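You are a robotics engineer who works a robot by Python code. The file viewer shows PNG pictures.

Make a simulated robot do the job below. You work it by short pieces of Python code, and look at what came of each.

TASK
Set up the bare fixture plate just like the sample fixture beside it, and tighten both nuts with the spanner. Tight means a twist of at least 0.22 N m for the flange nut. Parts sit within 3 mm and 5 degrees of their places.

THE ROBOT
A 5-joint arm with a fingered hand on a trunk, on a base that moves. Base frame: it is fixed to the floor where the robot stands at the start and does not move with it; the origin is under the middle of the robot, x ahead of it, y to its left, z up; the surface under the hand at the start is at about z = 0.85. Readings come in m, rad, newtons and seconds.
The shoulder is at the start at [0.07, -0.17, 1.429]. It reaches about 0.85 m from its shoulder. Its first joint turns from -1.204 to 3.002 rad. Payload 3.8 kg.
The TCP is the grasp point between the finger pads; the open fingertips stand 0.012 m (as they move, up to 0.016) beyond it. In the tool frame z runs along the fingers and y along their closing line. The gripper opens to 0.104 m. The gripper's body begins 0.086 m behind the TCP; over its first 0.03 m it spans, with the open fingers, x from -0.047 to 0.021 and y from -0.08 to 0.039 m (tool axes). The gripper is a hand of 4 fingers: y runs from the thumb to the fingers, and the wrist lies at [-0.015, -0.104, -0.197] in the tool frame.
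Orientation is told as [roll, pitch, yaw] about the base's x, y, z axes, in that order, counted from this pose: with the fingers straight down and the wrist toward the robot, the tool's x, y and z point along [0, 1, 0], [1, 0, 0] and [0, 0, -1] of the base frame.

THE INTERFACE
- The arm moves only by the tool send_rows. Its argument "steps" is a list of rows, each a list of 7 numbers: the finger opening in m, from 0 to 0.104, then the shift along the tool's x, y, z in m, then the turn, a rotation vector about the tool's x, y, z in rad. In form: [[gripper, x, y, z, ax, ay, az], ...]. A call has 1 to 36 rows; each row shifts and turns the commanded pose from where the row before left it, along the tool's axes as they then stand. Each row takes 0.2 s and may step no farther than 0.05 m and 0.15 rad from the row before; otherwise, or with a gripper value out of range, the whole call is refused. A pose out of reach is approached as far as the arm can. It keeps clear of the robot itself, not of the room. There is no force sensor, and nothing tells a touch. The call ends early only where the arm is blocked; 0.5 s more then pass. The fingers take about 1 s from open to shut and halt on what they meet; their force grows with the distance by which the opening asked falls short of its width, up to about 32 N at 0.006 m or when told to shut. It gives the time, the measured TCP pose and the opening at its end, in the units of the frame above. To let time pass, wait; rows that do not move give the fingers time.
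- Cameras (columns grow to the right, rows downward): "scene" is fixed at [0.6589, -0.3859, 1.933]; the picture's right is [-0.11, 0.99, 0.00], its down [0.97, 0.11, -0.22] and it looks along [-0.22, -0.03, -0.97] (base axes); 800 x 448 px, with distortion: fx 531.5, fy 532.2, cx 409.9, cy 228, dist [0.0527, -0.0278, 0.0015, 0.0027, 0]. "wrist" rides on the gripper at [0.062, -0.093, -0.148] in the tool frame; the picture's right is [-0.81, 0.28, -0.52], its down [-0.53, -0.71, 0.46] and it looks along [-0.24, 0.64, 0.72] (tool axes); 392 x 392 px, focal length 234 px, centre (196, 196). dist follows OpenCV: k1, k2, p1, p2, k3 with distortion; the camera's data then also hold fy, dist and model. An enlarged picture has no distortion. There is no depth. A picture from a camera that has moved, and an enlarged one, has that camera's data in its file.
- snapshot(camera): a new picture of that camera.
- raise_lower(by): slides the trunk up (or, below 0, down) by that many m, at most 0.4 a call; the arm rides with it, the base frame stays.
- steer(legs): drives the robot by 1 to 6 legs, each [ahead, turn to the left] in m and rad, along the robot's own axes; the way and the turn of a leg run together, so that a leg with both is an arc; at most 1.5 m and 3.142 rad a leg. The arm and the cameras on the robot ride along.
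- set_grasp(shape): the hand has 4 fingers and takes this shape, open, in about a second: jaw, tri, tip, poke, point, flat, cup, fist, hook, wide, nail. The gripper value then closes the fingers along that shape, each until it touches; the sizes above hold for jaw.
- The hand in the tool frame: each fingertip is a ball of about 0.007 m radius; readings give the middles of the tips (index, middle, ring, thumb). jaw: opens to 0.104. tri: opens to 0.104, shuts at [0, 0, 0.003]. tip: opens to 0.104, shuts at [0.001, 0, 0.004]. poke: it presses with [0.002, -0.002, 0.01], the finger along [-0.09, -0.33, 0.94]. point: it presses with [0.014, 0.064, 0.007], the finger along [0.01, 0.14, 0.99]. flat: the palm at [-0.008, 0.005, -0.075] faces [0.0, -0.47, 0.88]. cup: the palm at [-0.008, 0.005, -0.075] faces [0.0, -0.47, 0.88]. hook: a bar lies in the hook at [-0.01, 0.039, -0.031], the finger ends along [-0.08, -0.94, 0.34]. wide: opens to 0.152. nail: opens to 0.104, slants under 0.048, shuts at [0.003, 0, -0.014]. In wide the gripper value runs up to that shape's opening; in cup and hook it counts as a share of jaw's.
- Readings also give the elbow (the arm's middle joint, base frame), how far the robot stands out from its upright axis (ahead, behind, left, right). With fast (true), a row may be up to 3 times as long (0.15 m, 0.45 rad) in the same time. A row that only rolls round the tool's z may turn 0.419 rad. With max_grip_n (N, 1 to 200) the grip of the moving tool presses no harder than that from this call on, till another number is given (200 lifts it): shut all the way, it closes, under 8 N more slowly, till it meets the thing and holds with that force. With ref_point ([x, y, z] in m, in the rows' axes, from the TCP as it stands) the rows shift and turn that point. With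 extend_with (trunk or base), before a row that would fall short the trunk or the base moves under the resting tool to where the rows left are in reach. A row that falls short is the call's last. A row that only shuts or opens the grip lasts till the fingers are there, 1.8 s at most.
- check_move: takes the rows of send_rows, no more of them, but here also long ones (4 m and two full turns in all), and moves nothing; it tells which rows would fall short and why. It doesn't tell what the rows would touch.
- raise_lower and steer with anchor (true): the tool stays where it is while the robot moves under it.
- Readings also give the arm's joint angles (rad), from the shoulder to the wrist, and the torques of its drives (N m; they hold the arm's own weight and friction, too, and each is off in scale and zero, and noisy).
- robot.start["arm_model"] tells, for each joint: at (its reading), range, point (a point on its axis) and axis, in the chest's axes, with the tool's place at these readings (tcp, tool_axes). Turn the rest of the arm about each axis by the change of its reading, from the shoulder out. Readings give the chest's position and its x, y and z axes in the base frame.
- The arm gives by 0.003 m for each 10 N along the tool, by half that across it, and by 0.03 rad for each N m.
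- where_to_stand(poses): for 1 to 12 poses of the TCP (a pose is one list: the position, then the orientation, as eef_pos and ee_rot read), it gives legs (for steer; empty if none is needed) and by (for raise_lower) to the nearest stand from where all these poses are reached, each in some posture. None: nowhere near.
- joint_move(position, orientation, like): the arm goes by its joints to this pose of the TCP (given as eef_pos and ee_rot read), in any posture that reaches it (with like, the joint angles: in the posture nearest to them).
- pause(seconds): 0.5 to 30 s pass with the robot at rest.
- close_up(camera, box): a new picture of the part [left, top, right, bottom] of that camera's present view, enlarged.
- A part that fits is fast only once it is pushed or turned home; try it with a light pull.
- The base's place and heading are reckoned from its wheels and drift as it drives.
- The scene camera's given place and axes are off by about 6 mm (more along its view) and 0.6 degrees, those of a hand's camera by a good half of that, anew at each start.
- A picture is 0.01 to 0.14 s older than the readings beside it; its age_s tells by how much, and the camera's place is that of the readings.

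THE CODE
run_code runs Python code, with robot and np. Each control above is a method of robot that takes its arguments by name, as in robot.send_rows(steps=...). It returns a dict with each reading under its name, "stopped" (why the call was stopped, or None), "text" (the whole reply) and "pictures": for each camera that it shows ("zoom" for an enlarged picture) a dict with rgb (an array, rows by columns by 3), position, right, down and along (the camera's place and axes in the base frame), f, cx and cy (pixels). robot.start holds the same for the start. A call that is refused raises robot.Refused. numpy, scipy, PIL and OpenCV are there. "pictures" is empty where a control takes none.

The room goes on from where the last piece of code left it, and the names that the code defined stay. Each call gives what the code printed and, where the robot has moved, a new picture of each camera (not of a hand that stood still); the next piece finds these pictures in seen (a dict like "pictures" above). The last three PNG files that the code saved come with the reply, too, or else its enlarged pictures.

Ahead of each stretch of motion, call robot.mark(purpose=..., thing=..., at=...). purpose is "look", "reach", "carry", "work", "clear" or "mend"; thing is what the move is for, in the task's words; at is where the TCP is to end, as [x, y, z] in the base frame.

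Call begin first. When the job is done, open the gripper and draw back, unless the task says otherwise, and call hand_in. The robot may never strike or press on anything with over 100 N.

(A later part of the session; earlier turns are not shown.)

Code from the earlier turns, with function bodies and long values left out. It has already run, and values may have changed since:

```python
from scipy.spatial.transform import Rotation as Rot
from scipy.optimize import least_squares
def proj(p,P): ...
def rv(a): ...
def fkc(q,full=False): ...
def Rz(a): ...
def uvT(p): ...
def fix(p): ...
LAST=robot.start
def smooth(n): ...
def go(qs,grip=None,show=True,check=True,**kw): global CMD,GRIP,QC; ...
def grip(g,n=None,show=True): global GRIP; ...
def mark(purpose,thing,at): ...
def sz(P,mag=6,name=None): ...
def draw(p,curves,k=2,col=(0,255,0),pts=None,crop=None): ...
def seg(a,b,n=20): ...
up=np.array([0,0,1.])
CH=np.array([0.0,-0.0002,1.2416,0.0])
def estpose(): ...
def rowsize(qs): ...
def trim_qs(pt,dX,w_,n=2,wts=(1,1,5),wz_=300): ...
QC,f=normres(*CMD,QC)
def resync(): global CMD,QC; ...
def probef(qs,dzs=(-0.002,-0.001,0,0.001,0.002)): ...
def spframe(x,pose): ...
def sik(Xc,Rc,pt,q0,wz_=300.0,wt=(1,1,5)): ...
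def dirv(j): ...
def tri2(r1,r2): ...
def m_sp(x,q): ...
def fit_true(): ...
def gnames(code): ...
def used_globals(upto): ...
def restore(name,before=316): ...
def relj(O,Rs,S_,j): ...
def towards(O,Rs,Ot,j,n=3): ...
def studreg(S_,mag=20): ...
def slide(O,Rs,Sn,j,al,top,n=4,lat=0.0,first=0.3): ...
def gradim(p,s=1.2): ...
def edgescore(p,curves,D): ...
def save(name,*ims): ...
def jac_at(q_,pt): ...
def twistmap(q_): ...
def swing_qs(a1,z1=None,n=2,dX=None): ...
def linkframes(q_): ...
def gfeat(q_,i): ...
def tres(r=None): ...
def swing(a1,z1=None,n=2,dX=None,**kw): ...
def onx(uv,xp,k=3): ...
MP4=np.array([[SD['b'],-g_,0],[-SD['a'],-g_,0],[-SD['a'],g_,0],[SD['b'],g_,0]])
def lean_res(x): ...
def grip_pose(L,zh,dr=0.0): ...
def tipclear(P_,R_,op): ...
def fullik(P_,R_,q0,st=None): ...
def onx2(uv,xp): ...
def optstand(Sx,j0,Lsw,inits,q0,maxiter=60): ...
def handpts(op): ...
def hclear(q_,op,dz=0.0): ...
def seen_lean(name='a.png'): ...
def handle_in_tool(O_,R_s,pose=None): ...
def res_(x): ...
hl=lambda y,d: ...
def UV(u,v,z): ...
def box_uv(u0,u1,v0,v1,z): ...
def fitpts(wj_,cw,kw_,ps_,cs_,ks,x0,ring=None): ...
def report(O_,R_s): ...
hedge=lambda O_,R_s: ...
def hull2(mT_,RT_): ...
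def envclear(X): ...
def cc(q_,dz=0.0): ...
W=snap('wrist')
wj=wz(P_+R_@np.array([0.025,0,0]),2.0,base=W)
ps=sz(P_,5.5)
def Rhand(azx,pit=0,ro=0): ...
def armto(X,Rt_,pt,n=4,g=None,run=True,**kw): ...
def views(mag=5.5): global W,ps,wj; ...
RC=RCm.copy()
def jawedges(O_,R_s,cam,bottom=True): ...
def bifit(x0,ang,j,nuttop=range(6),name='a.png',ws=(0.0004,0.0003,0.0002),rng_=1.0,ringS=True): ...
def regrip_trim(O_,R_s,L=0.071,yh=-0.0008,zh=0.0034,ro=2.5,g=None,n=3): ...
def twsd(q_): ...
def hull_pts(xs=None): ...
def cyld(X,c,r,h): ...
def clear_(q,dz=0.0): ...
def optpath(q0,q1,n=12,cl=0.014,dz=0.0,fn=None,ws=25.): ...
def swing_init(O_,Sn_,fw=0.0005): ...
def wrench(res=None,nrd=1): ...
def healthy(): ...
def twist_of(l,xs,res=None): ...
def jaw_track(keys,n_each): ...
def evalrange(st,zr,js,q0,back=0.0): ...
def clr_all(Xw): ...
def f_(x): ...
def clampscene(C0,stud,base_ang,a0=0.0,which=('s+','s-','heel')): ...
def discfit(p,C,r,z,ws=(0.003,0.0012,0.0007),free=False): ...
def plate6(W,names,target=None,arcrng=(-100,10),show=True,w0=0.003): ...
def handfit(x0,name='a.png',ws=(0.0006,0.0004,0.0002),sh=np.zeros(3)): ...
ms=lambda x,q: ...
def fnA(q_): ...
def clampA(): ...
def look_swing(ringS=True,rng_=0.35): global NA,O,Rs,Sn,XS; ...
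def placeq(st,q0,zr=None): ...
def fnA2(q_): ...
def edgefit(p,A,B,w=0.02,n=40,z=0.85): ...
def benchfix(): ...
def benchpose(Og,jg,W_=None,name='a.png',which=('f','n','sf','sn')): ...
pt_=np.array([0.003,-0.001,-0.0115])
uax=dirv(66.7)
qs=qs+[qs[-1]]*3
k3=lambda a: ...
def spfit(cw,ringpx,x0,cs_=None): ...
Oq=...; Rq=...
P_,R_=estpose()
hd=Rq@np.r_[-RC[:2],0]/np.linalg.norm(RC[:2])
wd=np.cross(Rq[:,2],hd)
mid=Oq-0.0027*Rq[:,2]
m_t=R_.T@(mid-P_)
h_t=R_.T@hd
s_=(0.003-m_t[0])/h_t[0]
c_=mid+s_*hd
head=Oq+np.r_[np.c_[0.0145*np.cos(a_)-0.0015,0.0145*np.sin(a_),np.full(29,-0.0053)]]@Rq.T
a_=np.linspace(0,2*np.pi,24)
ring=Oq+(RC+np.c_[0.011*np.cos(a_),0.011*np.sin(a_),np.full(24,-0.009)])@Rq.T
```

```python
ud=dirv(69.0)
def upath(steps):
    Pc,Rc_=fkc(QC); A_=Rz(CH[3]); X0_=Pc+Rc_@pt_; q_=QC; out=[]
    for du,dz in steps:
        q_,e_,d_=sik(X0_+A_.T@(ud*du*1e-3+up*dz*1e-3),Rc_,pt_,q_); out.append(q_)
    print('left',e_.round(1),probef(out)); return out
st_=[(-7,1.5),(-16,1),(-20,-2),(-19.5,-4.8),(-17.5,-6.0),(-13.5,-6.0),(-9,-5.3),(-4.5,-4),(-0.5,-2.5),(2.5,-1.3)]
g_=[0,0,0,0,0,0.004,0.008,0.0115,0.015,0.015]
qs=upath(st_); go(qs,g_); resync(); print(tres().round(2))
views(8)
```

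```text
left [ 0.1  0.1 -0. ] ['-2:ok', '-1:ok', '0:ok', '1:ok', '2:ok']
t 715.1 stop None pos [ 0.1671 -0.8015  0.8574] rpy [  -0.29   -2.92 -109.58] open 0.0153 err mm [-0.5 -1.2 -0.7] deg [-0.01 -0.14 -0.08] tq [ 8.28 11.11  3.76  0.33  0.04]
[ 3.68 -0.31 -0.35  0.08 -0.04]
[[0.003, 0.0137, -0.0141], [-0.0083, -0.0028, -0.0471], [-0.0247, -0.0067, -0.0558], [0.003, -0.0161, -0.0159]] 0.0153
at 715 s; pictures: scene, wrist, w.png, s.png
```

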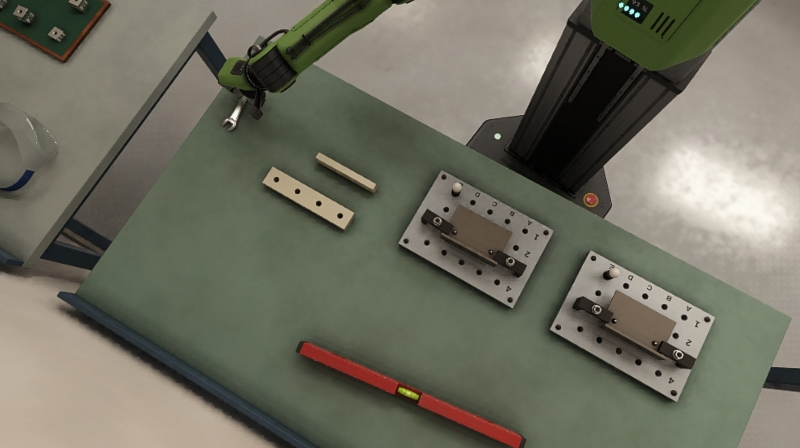

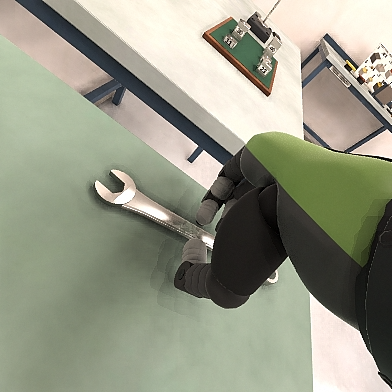

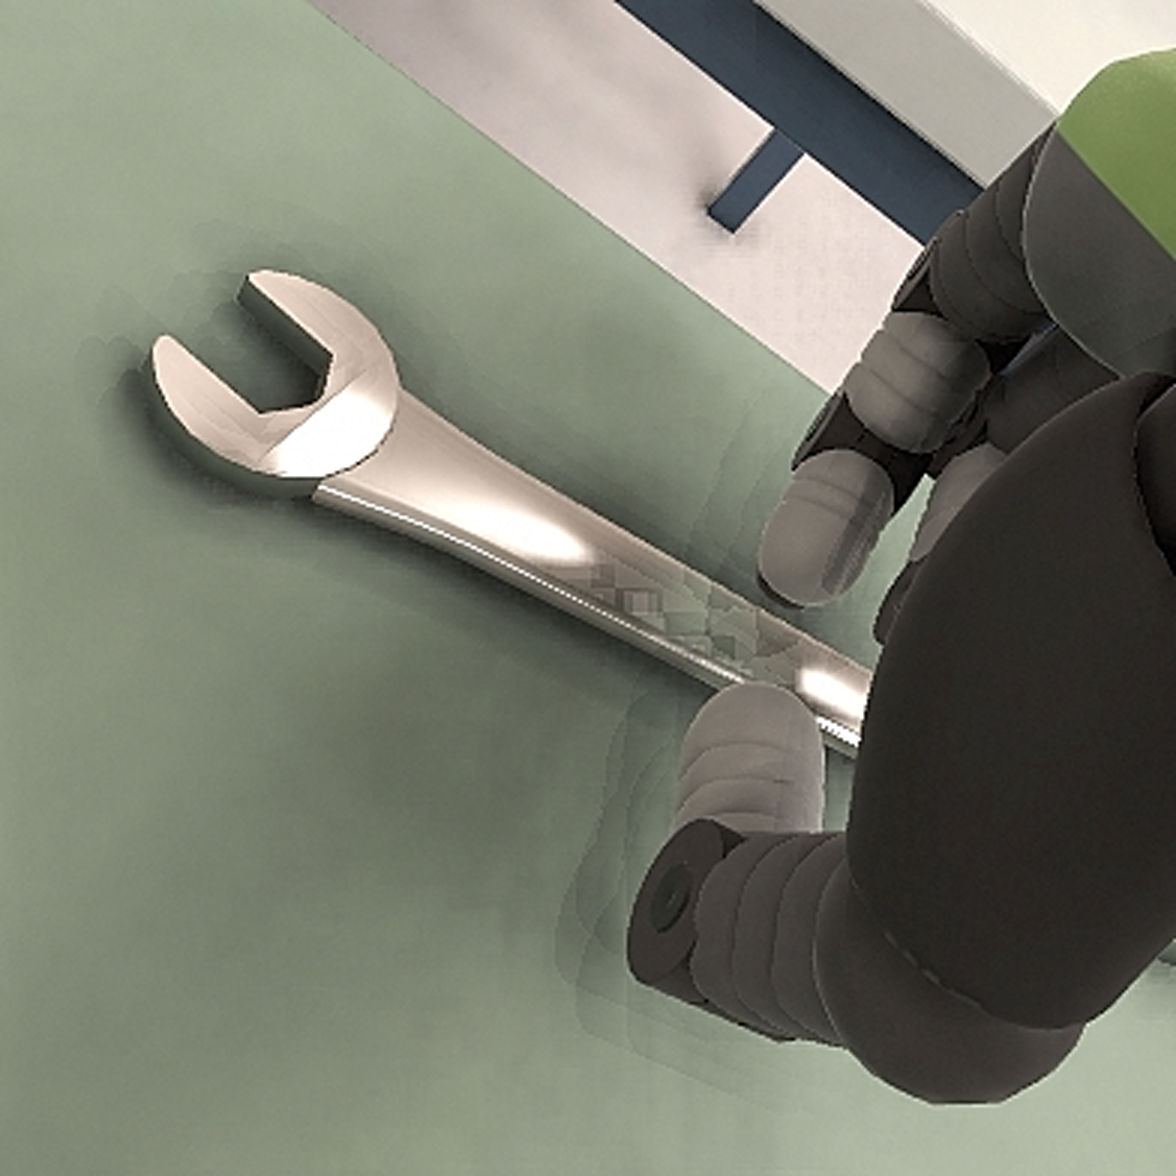

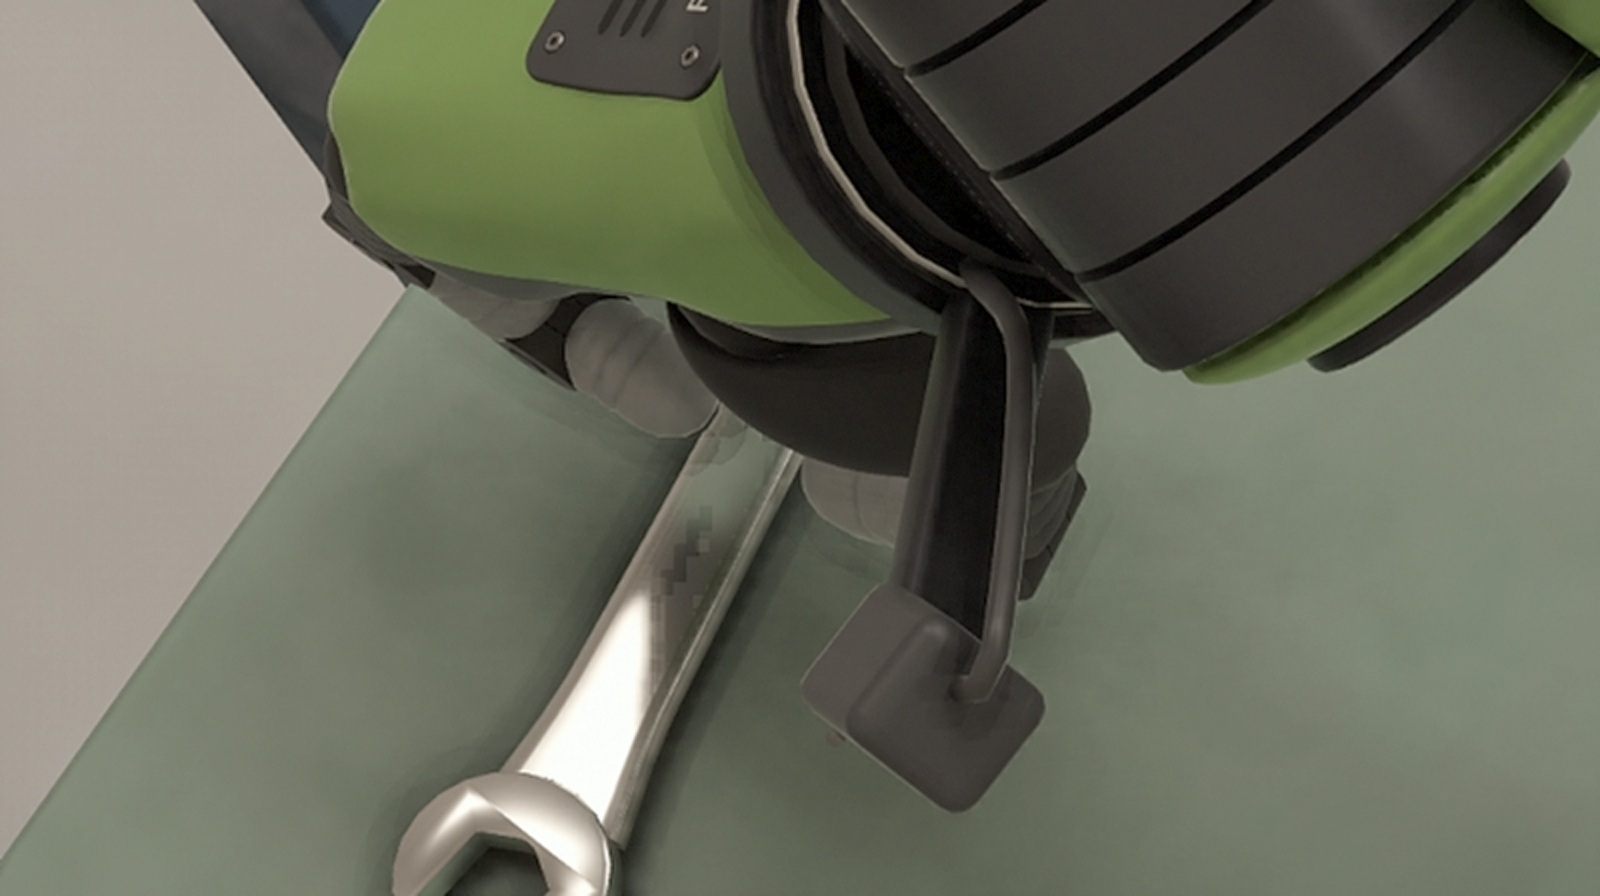

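```python
Ob,jb=benchpose(np.r_[0.233,-0.829,0.8558],-36.0); print(Ob,jb,uvT(Ob))
hz=dirv(jb+15); Mid=Ob-0.070*hz; Mid[2]=0.8536; print('handle',Mid,uvT(Mid),jb+15)
pr=sz(UV(-0.47,0.24,0.86),3.5)
rk=[seg(UV(*a,z_),UV(*b,z_),20) for z_,cs_ in ((0.87,[(-0.528,0.25),(-0.328,0.25),(-0.328,0.29),(-0.528,0.29)]),(0.879,[(-0.457,0.18),(-0.318,0.18),(-0.318,0.19),(-0.457,0.19)])) for a,b in zip(cs_,cs_[1:]+cs_[:1])]
save('b.png',draw(pr,rk,k=2))
for az in (-20,-5,10,25,40):
    h_=dirv(az); Hd=UV(-0.500,0.275,0); Pp=Hd-0.070*h_; Pp[2]=0.868
    A_=Rz(CH[3]); q_,e_,d_=sik(A_.T@(Pp-CH[:3]),A_.T@Rhand(az,0,0),pt_,QC); print(az,uvT(Pp).round(3),e_.round(1),q_.round(2))
```

```text
[ 0.2338 -0.8304  0.8558] -31.110784955936943 [-0.6674  0.2172]
handle [ 0.1666 -0.811   0.8536] [-0.6766  0.1478] -16.110784955936943
-20 [-0.504  0.205] [ 9.1  3.1 -0.1] [ 0.19  0.47  1.37 -1.41  1.35]
-5 [-0.522  0.209] [ 3.9  2.1 -0.1] [ 0.15  0.51  1.38 -1.24  1.13]
10 [-0.539  0.217] [-1.6 -1.2  0. ] [ 0.12  0.53  1.35 -1.06  0.9 ]
25 [-0.553  0.229] [-6.7 -7.   0.2] [ 0.12  0.55  1.31 -0.87  0.66]
40 [-0.563  0.244] [ -9.6 -16.2   0.5] [ 0.14  0.54  1.24 -0.7   0.37]
at 715 s; pictures: a.png, b.png
```

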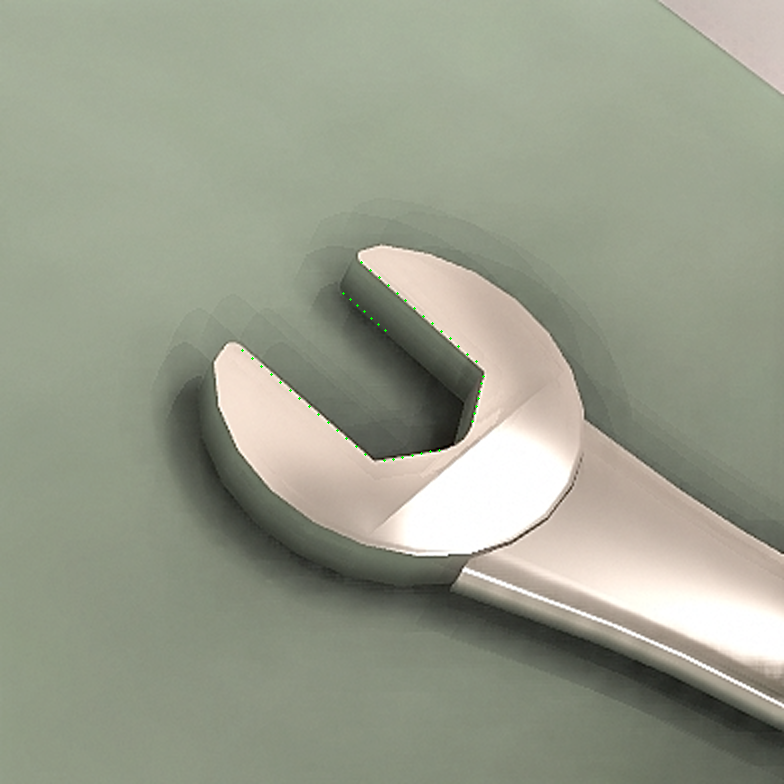

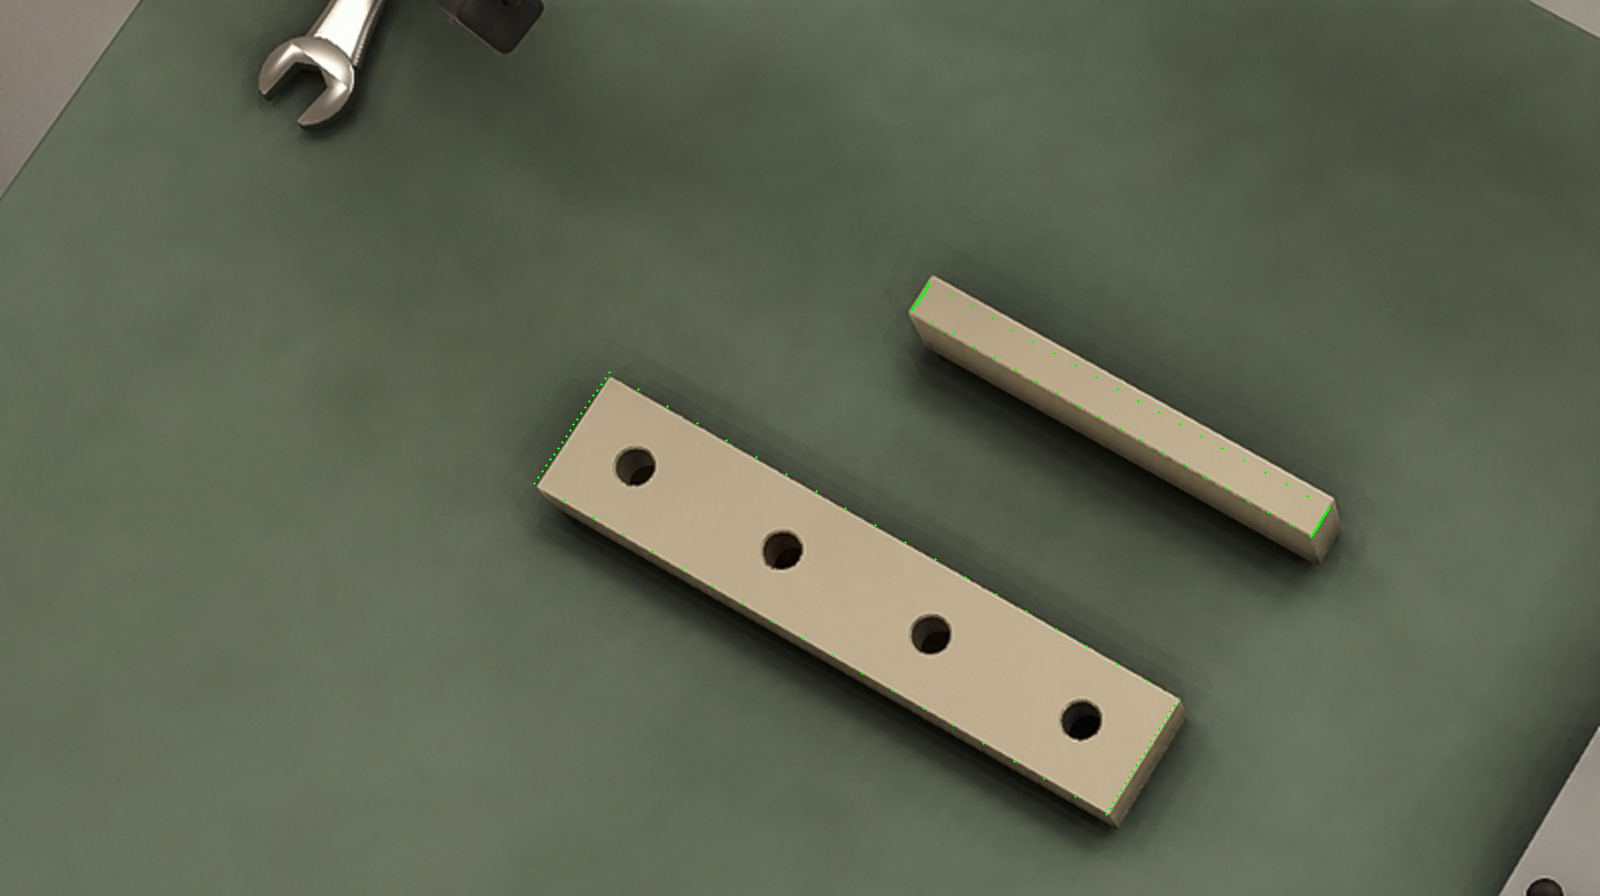

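```python
Mid=Ob-0.060*hz
mark('mend','spanner, back to its lettered side',[Mid[0],Mid[1],0.843])
A_=Rz(CH[3]); Rt_=Rhand(-17.5,0,-2.0); X_=np.r_[Mid[:2],0.8426+0.0115]
Pc,Rc_=fkc(QC); X0_=Pc+Rc_@pt_; X1_=A_.T@(X_-CH[:3]); w_=Rot.from_matrix(A_.T@Rt_@Rc_.T).as_rotvec(); q_=QC; qs=[]
for sx,sz_ in ((0.35,0.0),(0.8,0.1),(1,0.35),(1,0.65),(1,0.9),(1,1)):
    q_,e_,d_=sik(X0_+(X1_-X0_)*[sx,sx,sz_],rv(w_*sx)@Rc_,pt_,q_); qs.append(q_)
print(e_.round(1),probef(qs)); go(qs,0.026*np.ones(6),max_grip_n=10); resync(); print(tres().round(2))
grip(0.0,n=7); resync()
qs=trim_qs(pt_,[0,0,0.012],np.zeros(3),n=2); go(qs); resync()
views(8)
```

```text
[ 0.  0. -0.] ['-2:ok', '-1:ok', '0:ok', '1:ok', '2:ok']
t 716.6 stop None pos [ 0.1726 -0.8134  0.8425] rpy [   0.     -1.89 -107.57] open 0.026 err mm [-0.2  0.9 -0.1] deg [ 0.1  -0.03 -0.07] tq [ 7.52 10.4   4.1   0.17  0.07]
[ 2.56 -0.93 -0.03 -0.12 -0.  ]
t 717.3 stop None pos [ 0.173  -0.813   0.8422] rpy [   0.     -1.89 -107.57] open 0.0146 err mm [ 0.1  1.1 -0.6] deg [ 0.1  -0.03 -0.06] tq [ 7.32 11.35  3.85  0.18  0.08]
   tips [[0.0026, 0.0121, -0.0141], [-0.0083, -0.0028, -0.0471], [-0.0247, -0.0067, -0.0558], [0.003, -0.0163, -0.015]]
trim: left over deg [-0.78 -0.39  0.01] mm [ 0.  0. -0.]
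t 718.2 stop None pos [ 0.1728 -0.8141  0.8531] rpy [  -0.17   -2.75 -107.57] open 0.0062 err mm [ 0.1  0.1 -1.7] deg [-0.04 -0.22 -0.03] tq [ 8.34 12.51  4.72  0.23  0.12]
[[0.0042, 0.008, -0.0134], [-0.0078, -0.0029, -0.0518], [-0.0248, -0.0071, -0.0599], [0.0034, -0.0144, -0.0142]] 0.0062
at 718 s; pictures: scene, wrist, w.png, s.png
```

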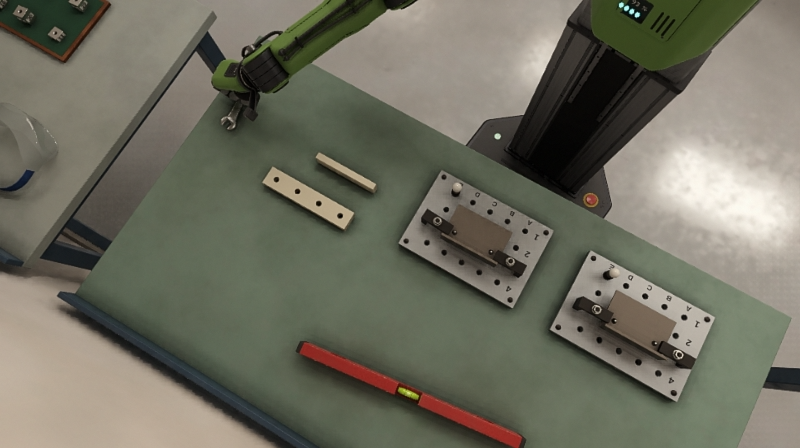

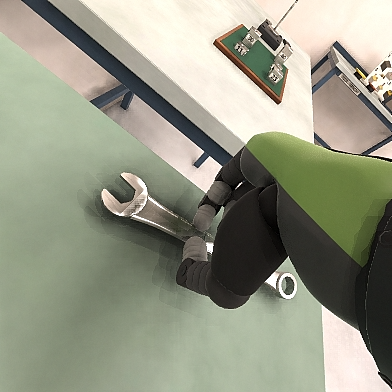

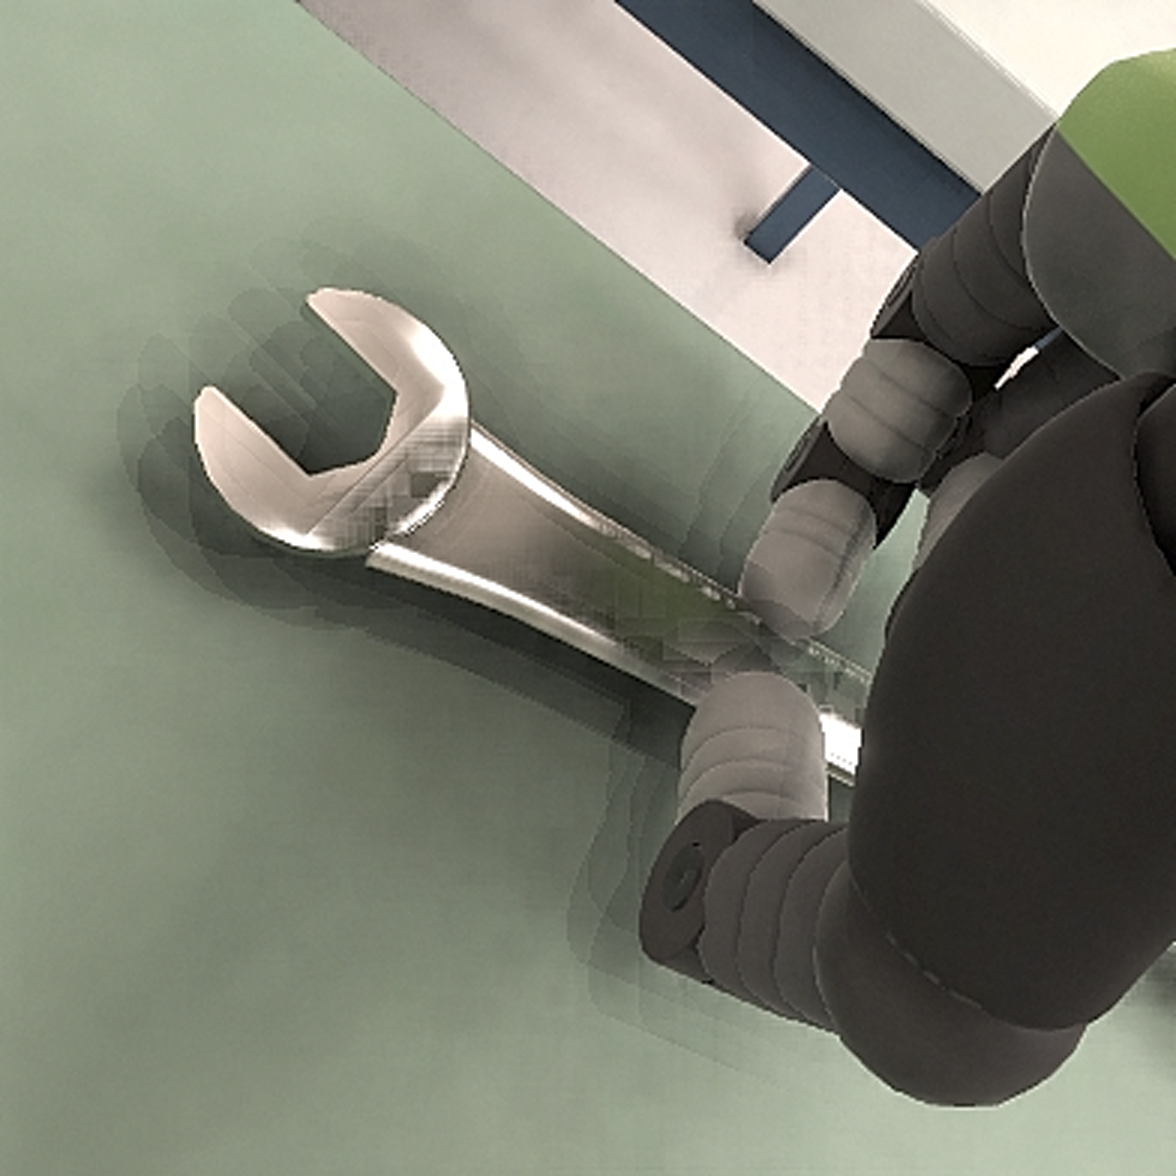

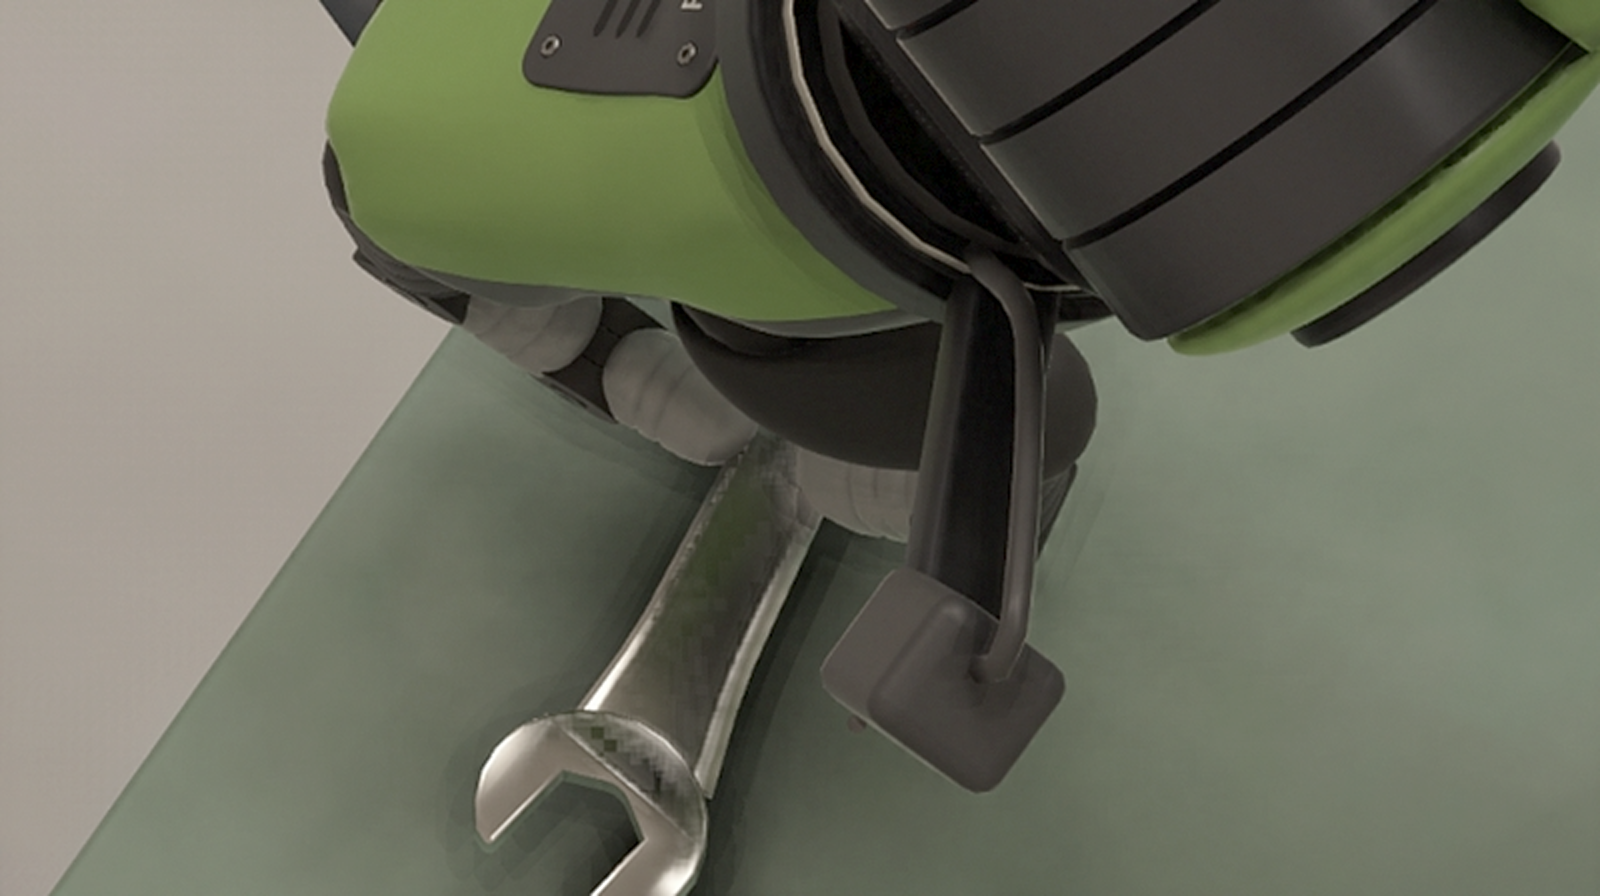

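```python
xq,Oq,Rq=spfit([(307,299),(397,391),(306,477),(213,388)],np.array([287.5,286.0]),np.r_[0.063,-0.004,-0.011,np.radians([-28,0,0])])
h_=dirv(5); Hd=UV(-0.503,0.269,0); Pp=Hd-0.060*h_; Pp[2]=0.8895
mark('mend','spanner, head onto the pin rack',Pp-0.03*up)
Pc,Rc_=fkc(QC); X0_=Pc+Rc_@pt_; X1_=A_.T@(Pp-CH[:3]); w_=Rot.from_matrix(A_.T@Rhand(5,0,0)@Rc_.T).as_rotvec(); q_=QC; qs=[]
for s_ in smooth(10):
    sz_=min(1,1-(1-min(1,s_/0.6))**2); q_,e_,d_=sik(X0_+(X1_-X0_)*[s_,s_,sz_],rv(w_*s_)@Rc_,pt_,q_); qs.append(q_)
print(e_.round(1),probef(qs),rowsize(qs)); go(qs); resync()
views(8)
```

```text
[-0.1  0.5  0.2  0.2  0.1 -0.  -0.2 -0.6  0.  -0. ]
in tool [64.2 -3.1 -9.1] [-36.6  -0.3  -1.6] jaw [ 0.2349 -0.8303  0.8632] ring [ 0.09   -0.7869  0.8672] handle az -16.3 pitch -1.0 face tilt 39.3
[-0.5 -0.3  0. ] ['-2:ok', '-1:ok', '0:ok', '1:ok', '2:ok'] (np.float64(0.0217), np.float64(0.055))
t 720.7 stop None pos [ 0.2848 -0.7069  0.8776] rpy [ -0.4   -0.23 -85.11] open 0.0051 err mm [ 0.5  0.2 -0.4] deg [ 0.23  0.1  -0.1 ] tq [7.94 8.39 5.27 0.56 0.03]
[[0.0044, 0.0075, -0.013], [-0.0085, -0.0016, -0.0583], [-0.0255, -0.0043, -0.0656], [0.0027, -0.0141, -0.0141]] 0.0051
at 721 s; pictures: scene, wrist, w.png, s.png
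```

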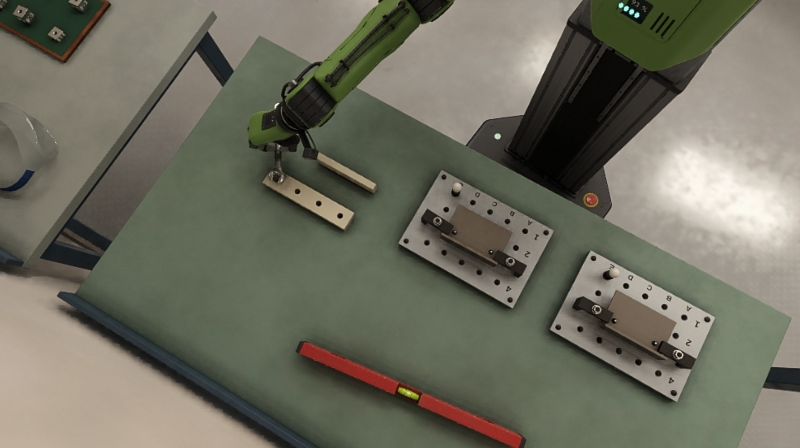

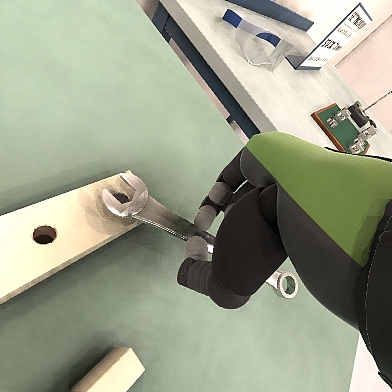

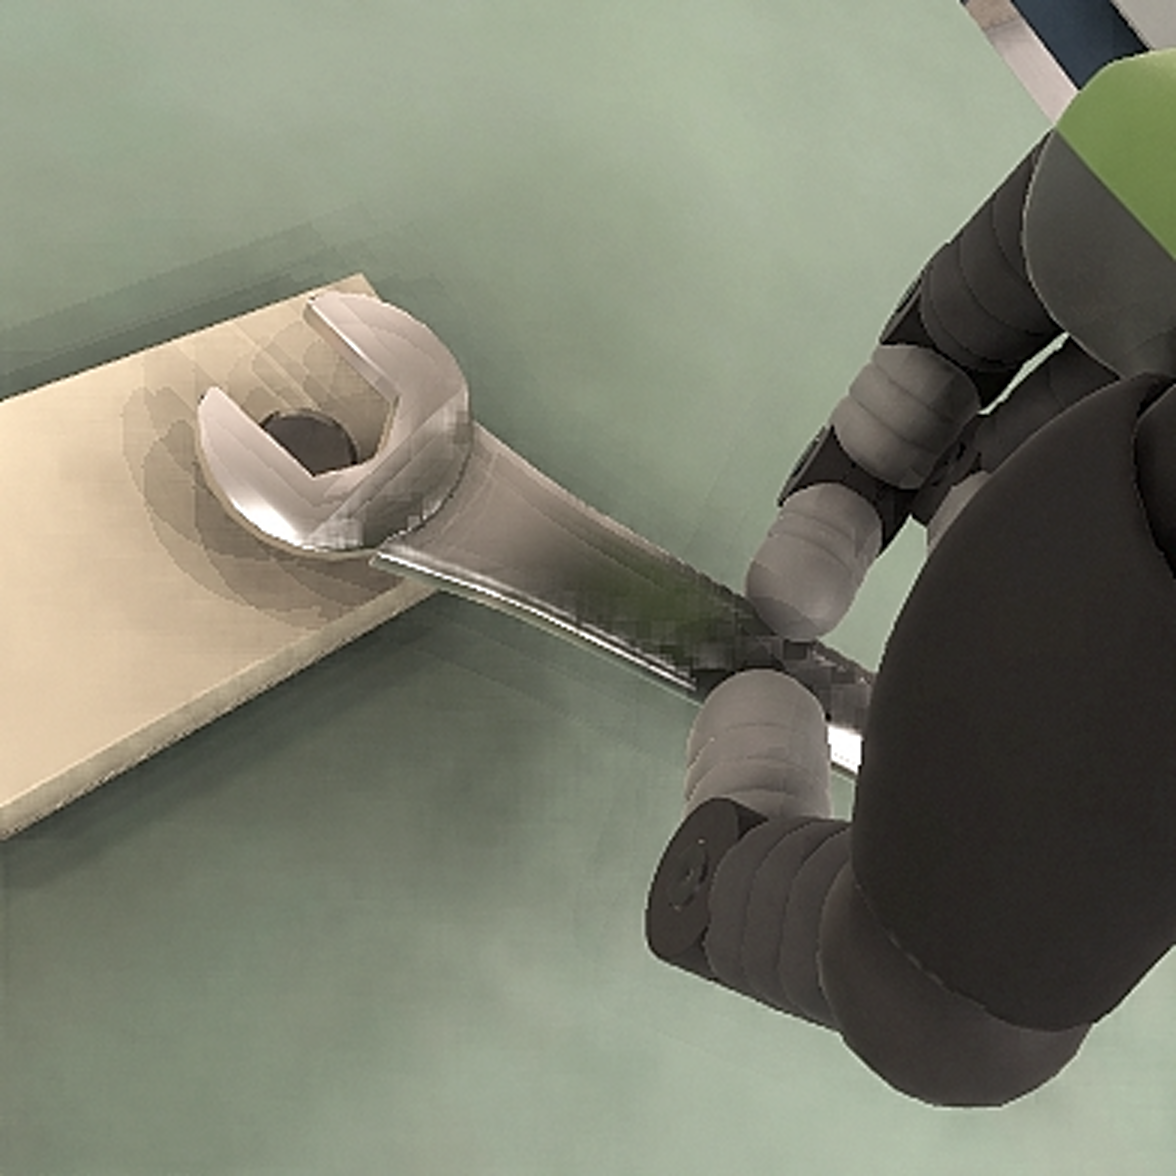

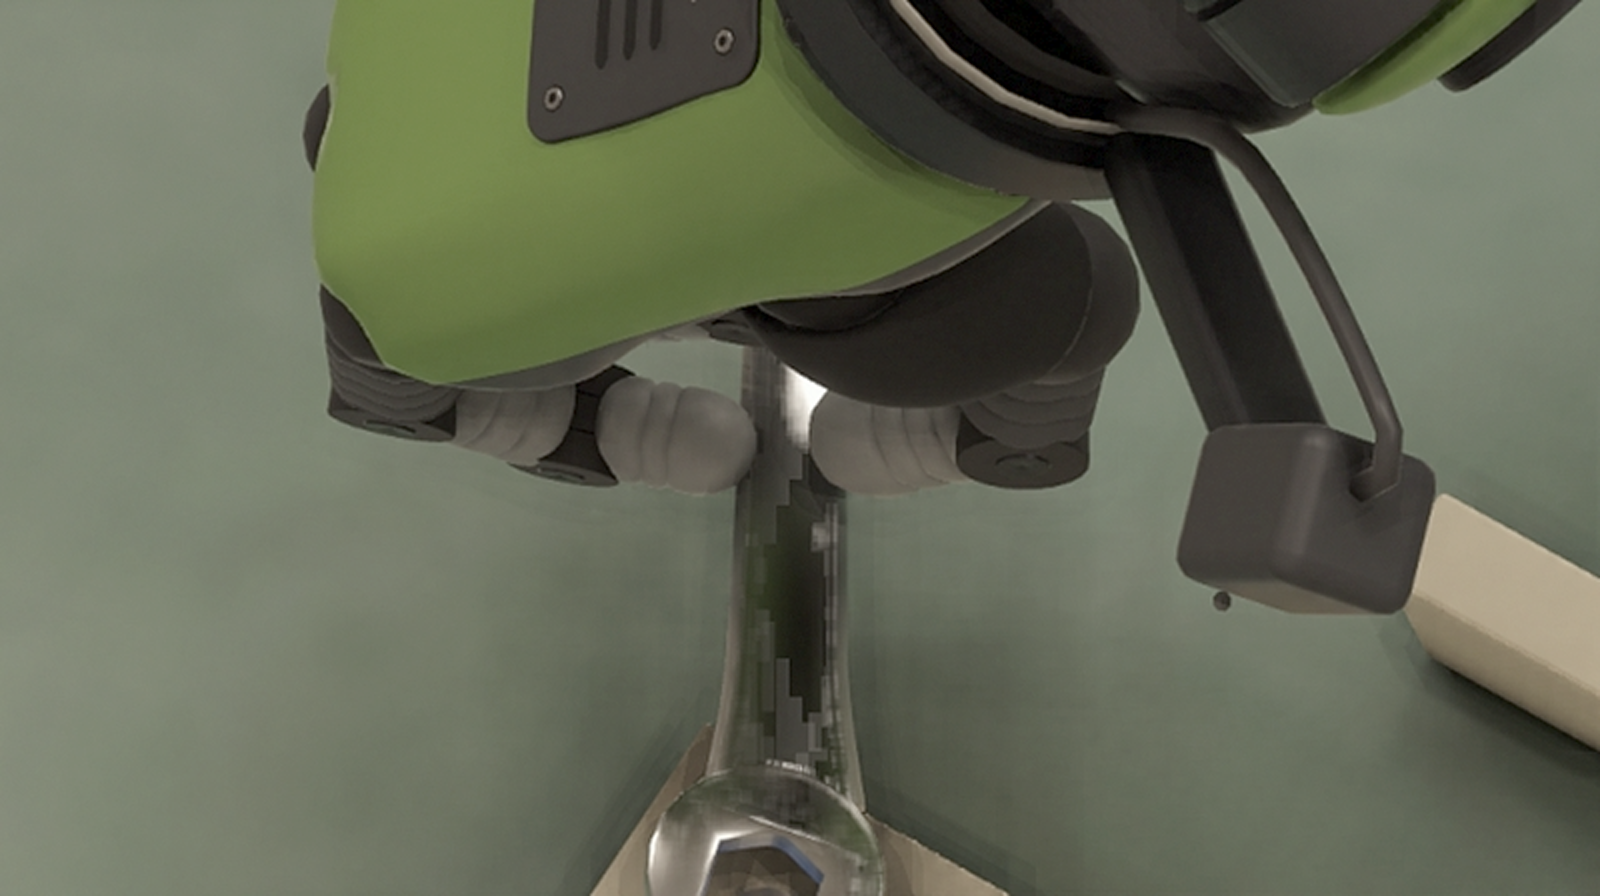

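```python
qs=trim_qs(pt_,-0.0165*up,np.zeros(3),n=4); go(qs); resync(); print(tres().round(2),LAST['fingertips'])
ft=np.array(LAST['fingertips']); dist=ft[0,1]-ft[3,1]; print('ball distance',dist)
views(8)
```

```text
trim: left over deg [ 0.71  0.48 -0.01] mm [-0. -0.  0.]
t 721.8 stop None pos [ 0.285  -0.7076  0.8609] rpy [  0.11   0.4  -85.11] open 0.0052 err mm [ 0.5 -0.5 -0.6] deg [ 0.16  0.07 -0.12] tq [7.82 8.56 4.98 0.49 0.09]
[2.94 0.01 0.06 0.08 0.02] [[0.0037, 0.0091, -0.0133], [-0.0085, -0.0016, -0.0583], [-0.0255, -0.0043, -0.0656], [0.0019, -0.0131, -0.014]]
ball distance 0.0222
[[0.0037, 0.0091, -0.0133], [-0.0085, -0.0016, -0.0583], [-0.0255, -0.0043, -0.0656], [0.0019, -0.0131, -0.014]] 0.0052
at 722 s; pictures: scene, wrist, w.png, s.png
```

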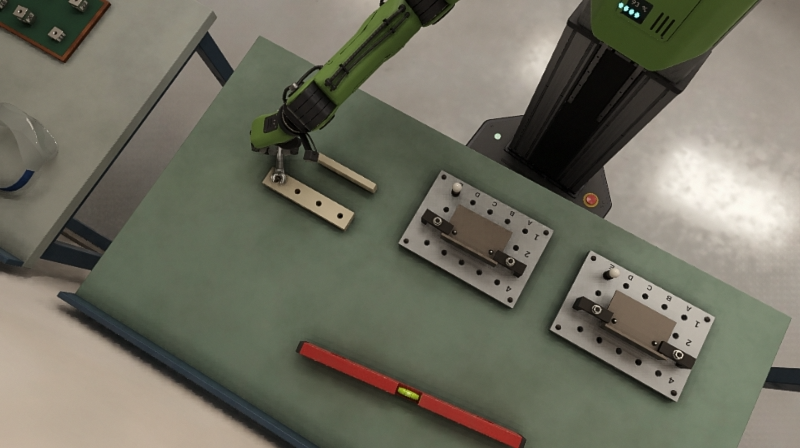

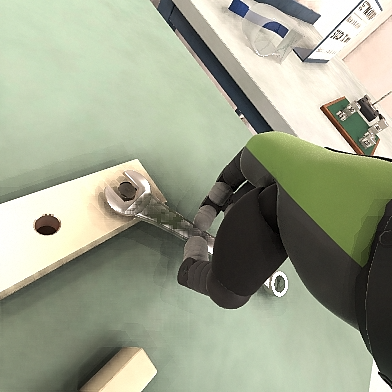

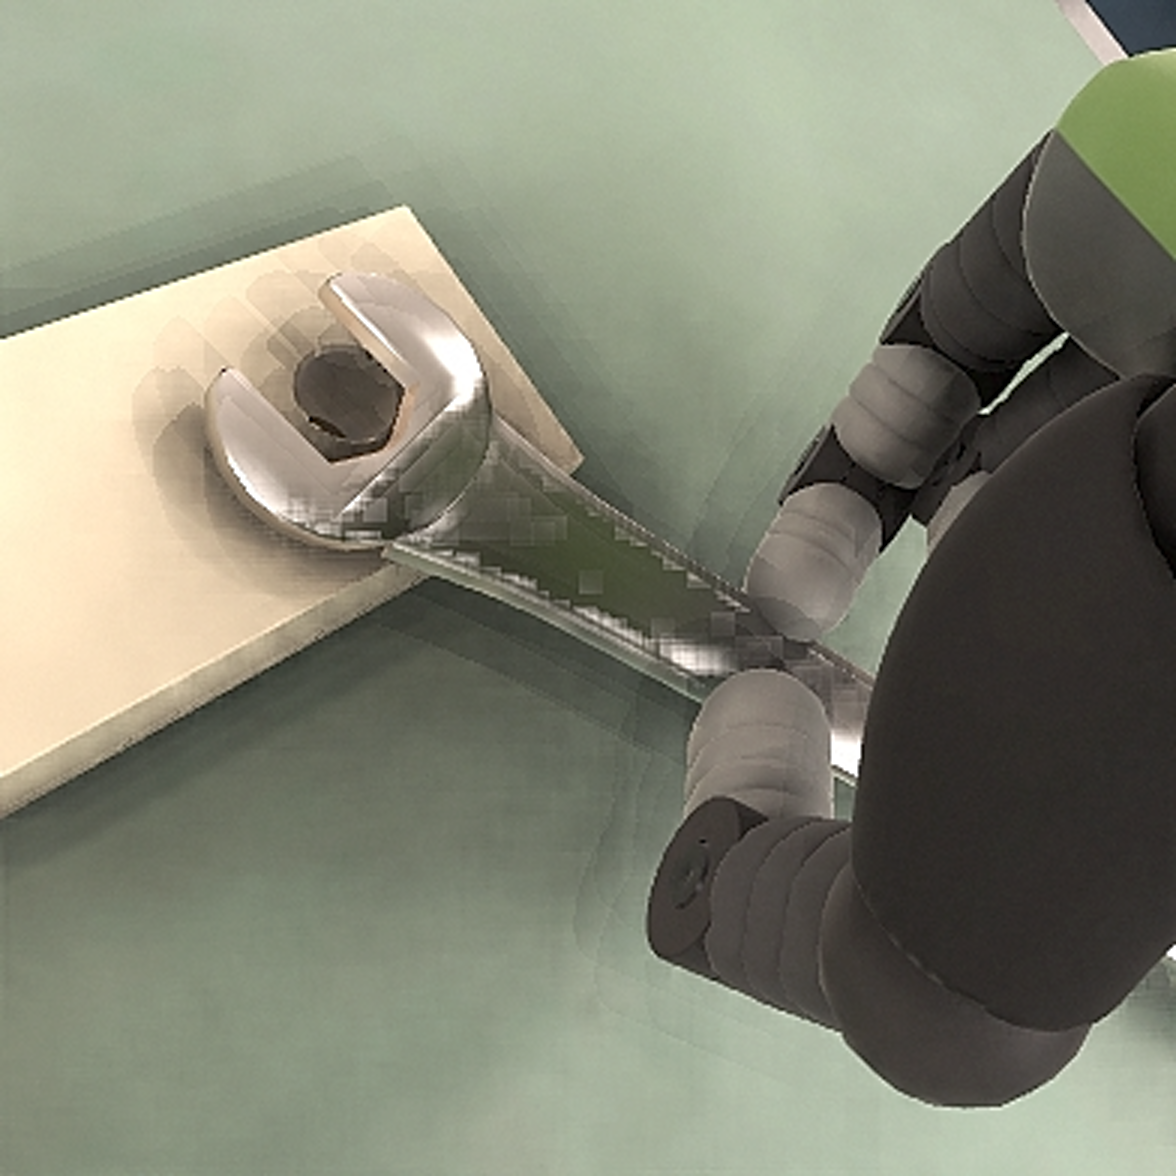

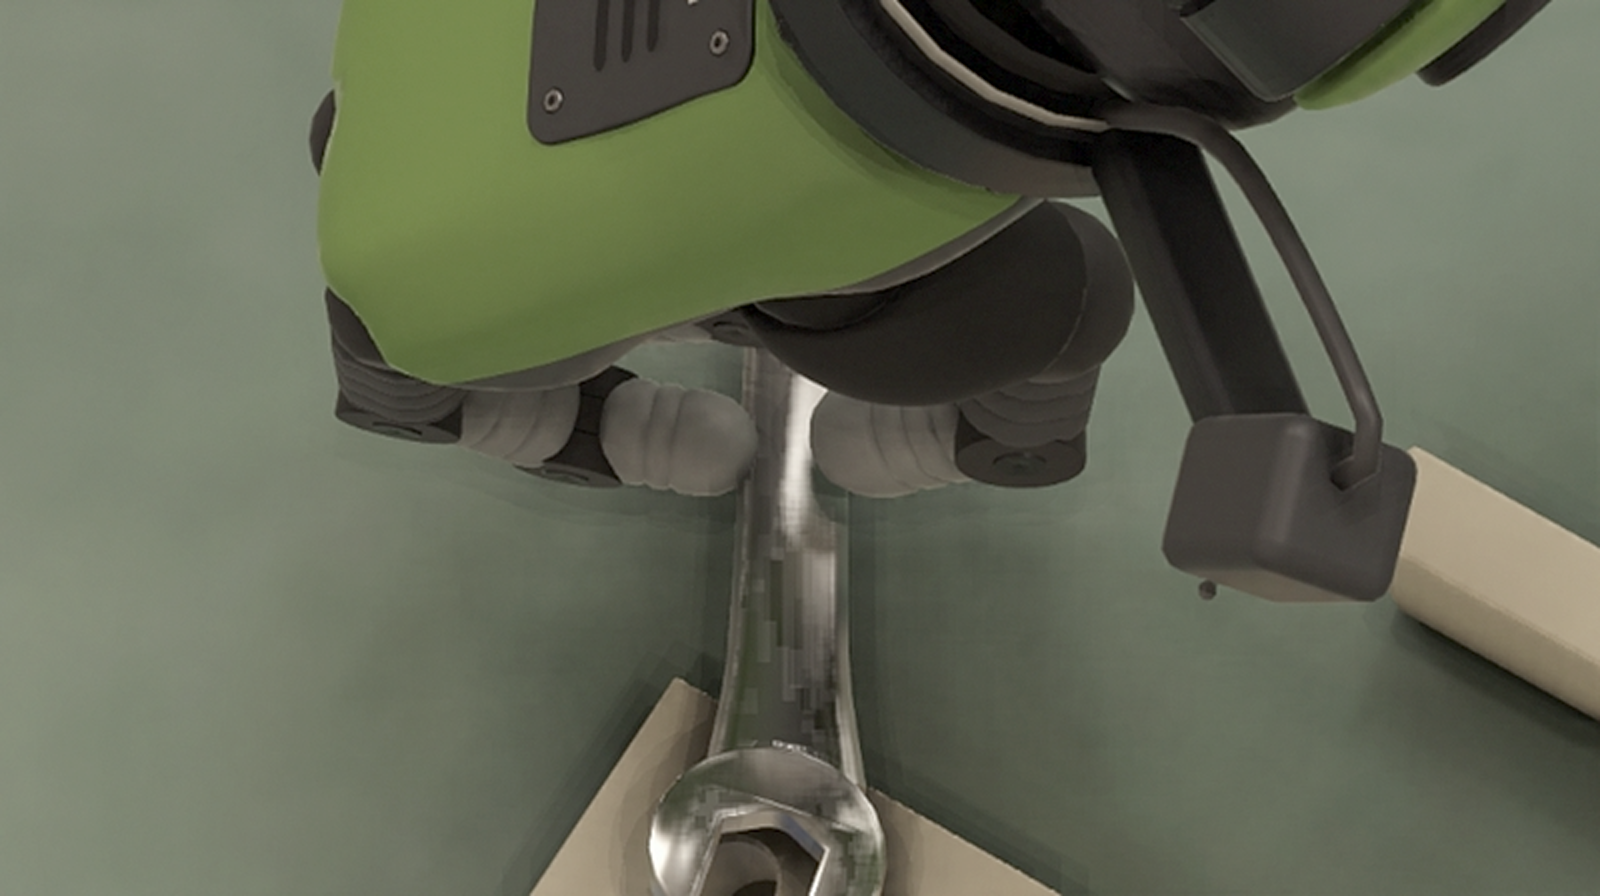

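```python
qs=trim_qs(pt_,-0.0090*up,np.zeros(3),n=5); go(qs,[0.005,0.011,0.017,0.021,0.021],max_grip_n=10); resync(); print(tres().round(2))
views(8)
```

```text
trim: left over deg [ 0.38  0.26 -0.01] mm [-0. -0.  0.]
t 723.3 stop None pos [ 0.2854 -0.7076  0.8532] rpy [  0.4    0.8  -84.88] open 0.024 err mm [ 0.4 -0.8  0.7] deg [0.16 0.06 0.1 ] tq [8.38 8.44 5.17 0.41 0.09]
[ 3.47 -0.07  0.25  0.    0.03]
[[0.0023, 0.0181, -0.0141], [-0.0084, -0.0034, -0.0483], [-0.0255, -0.0072, -0.0561], [0.0027, -0.0183, -0.015]] 0.024
at 723 s; pictures: scene, wrist, w.png, s.png
```

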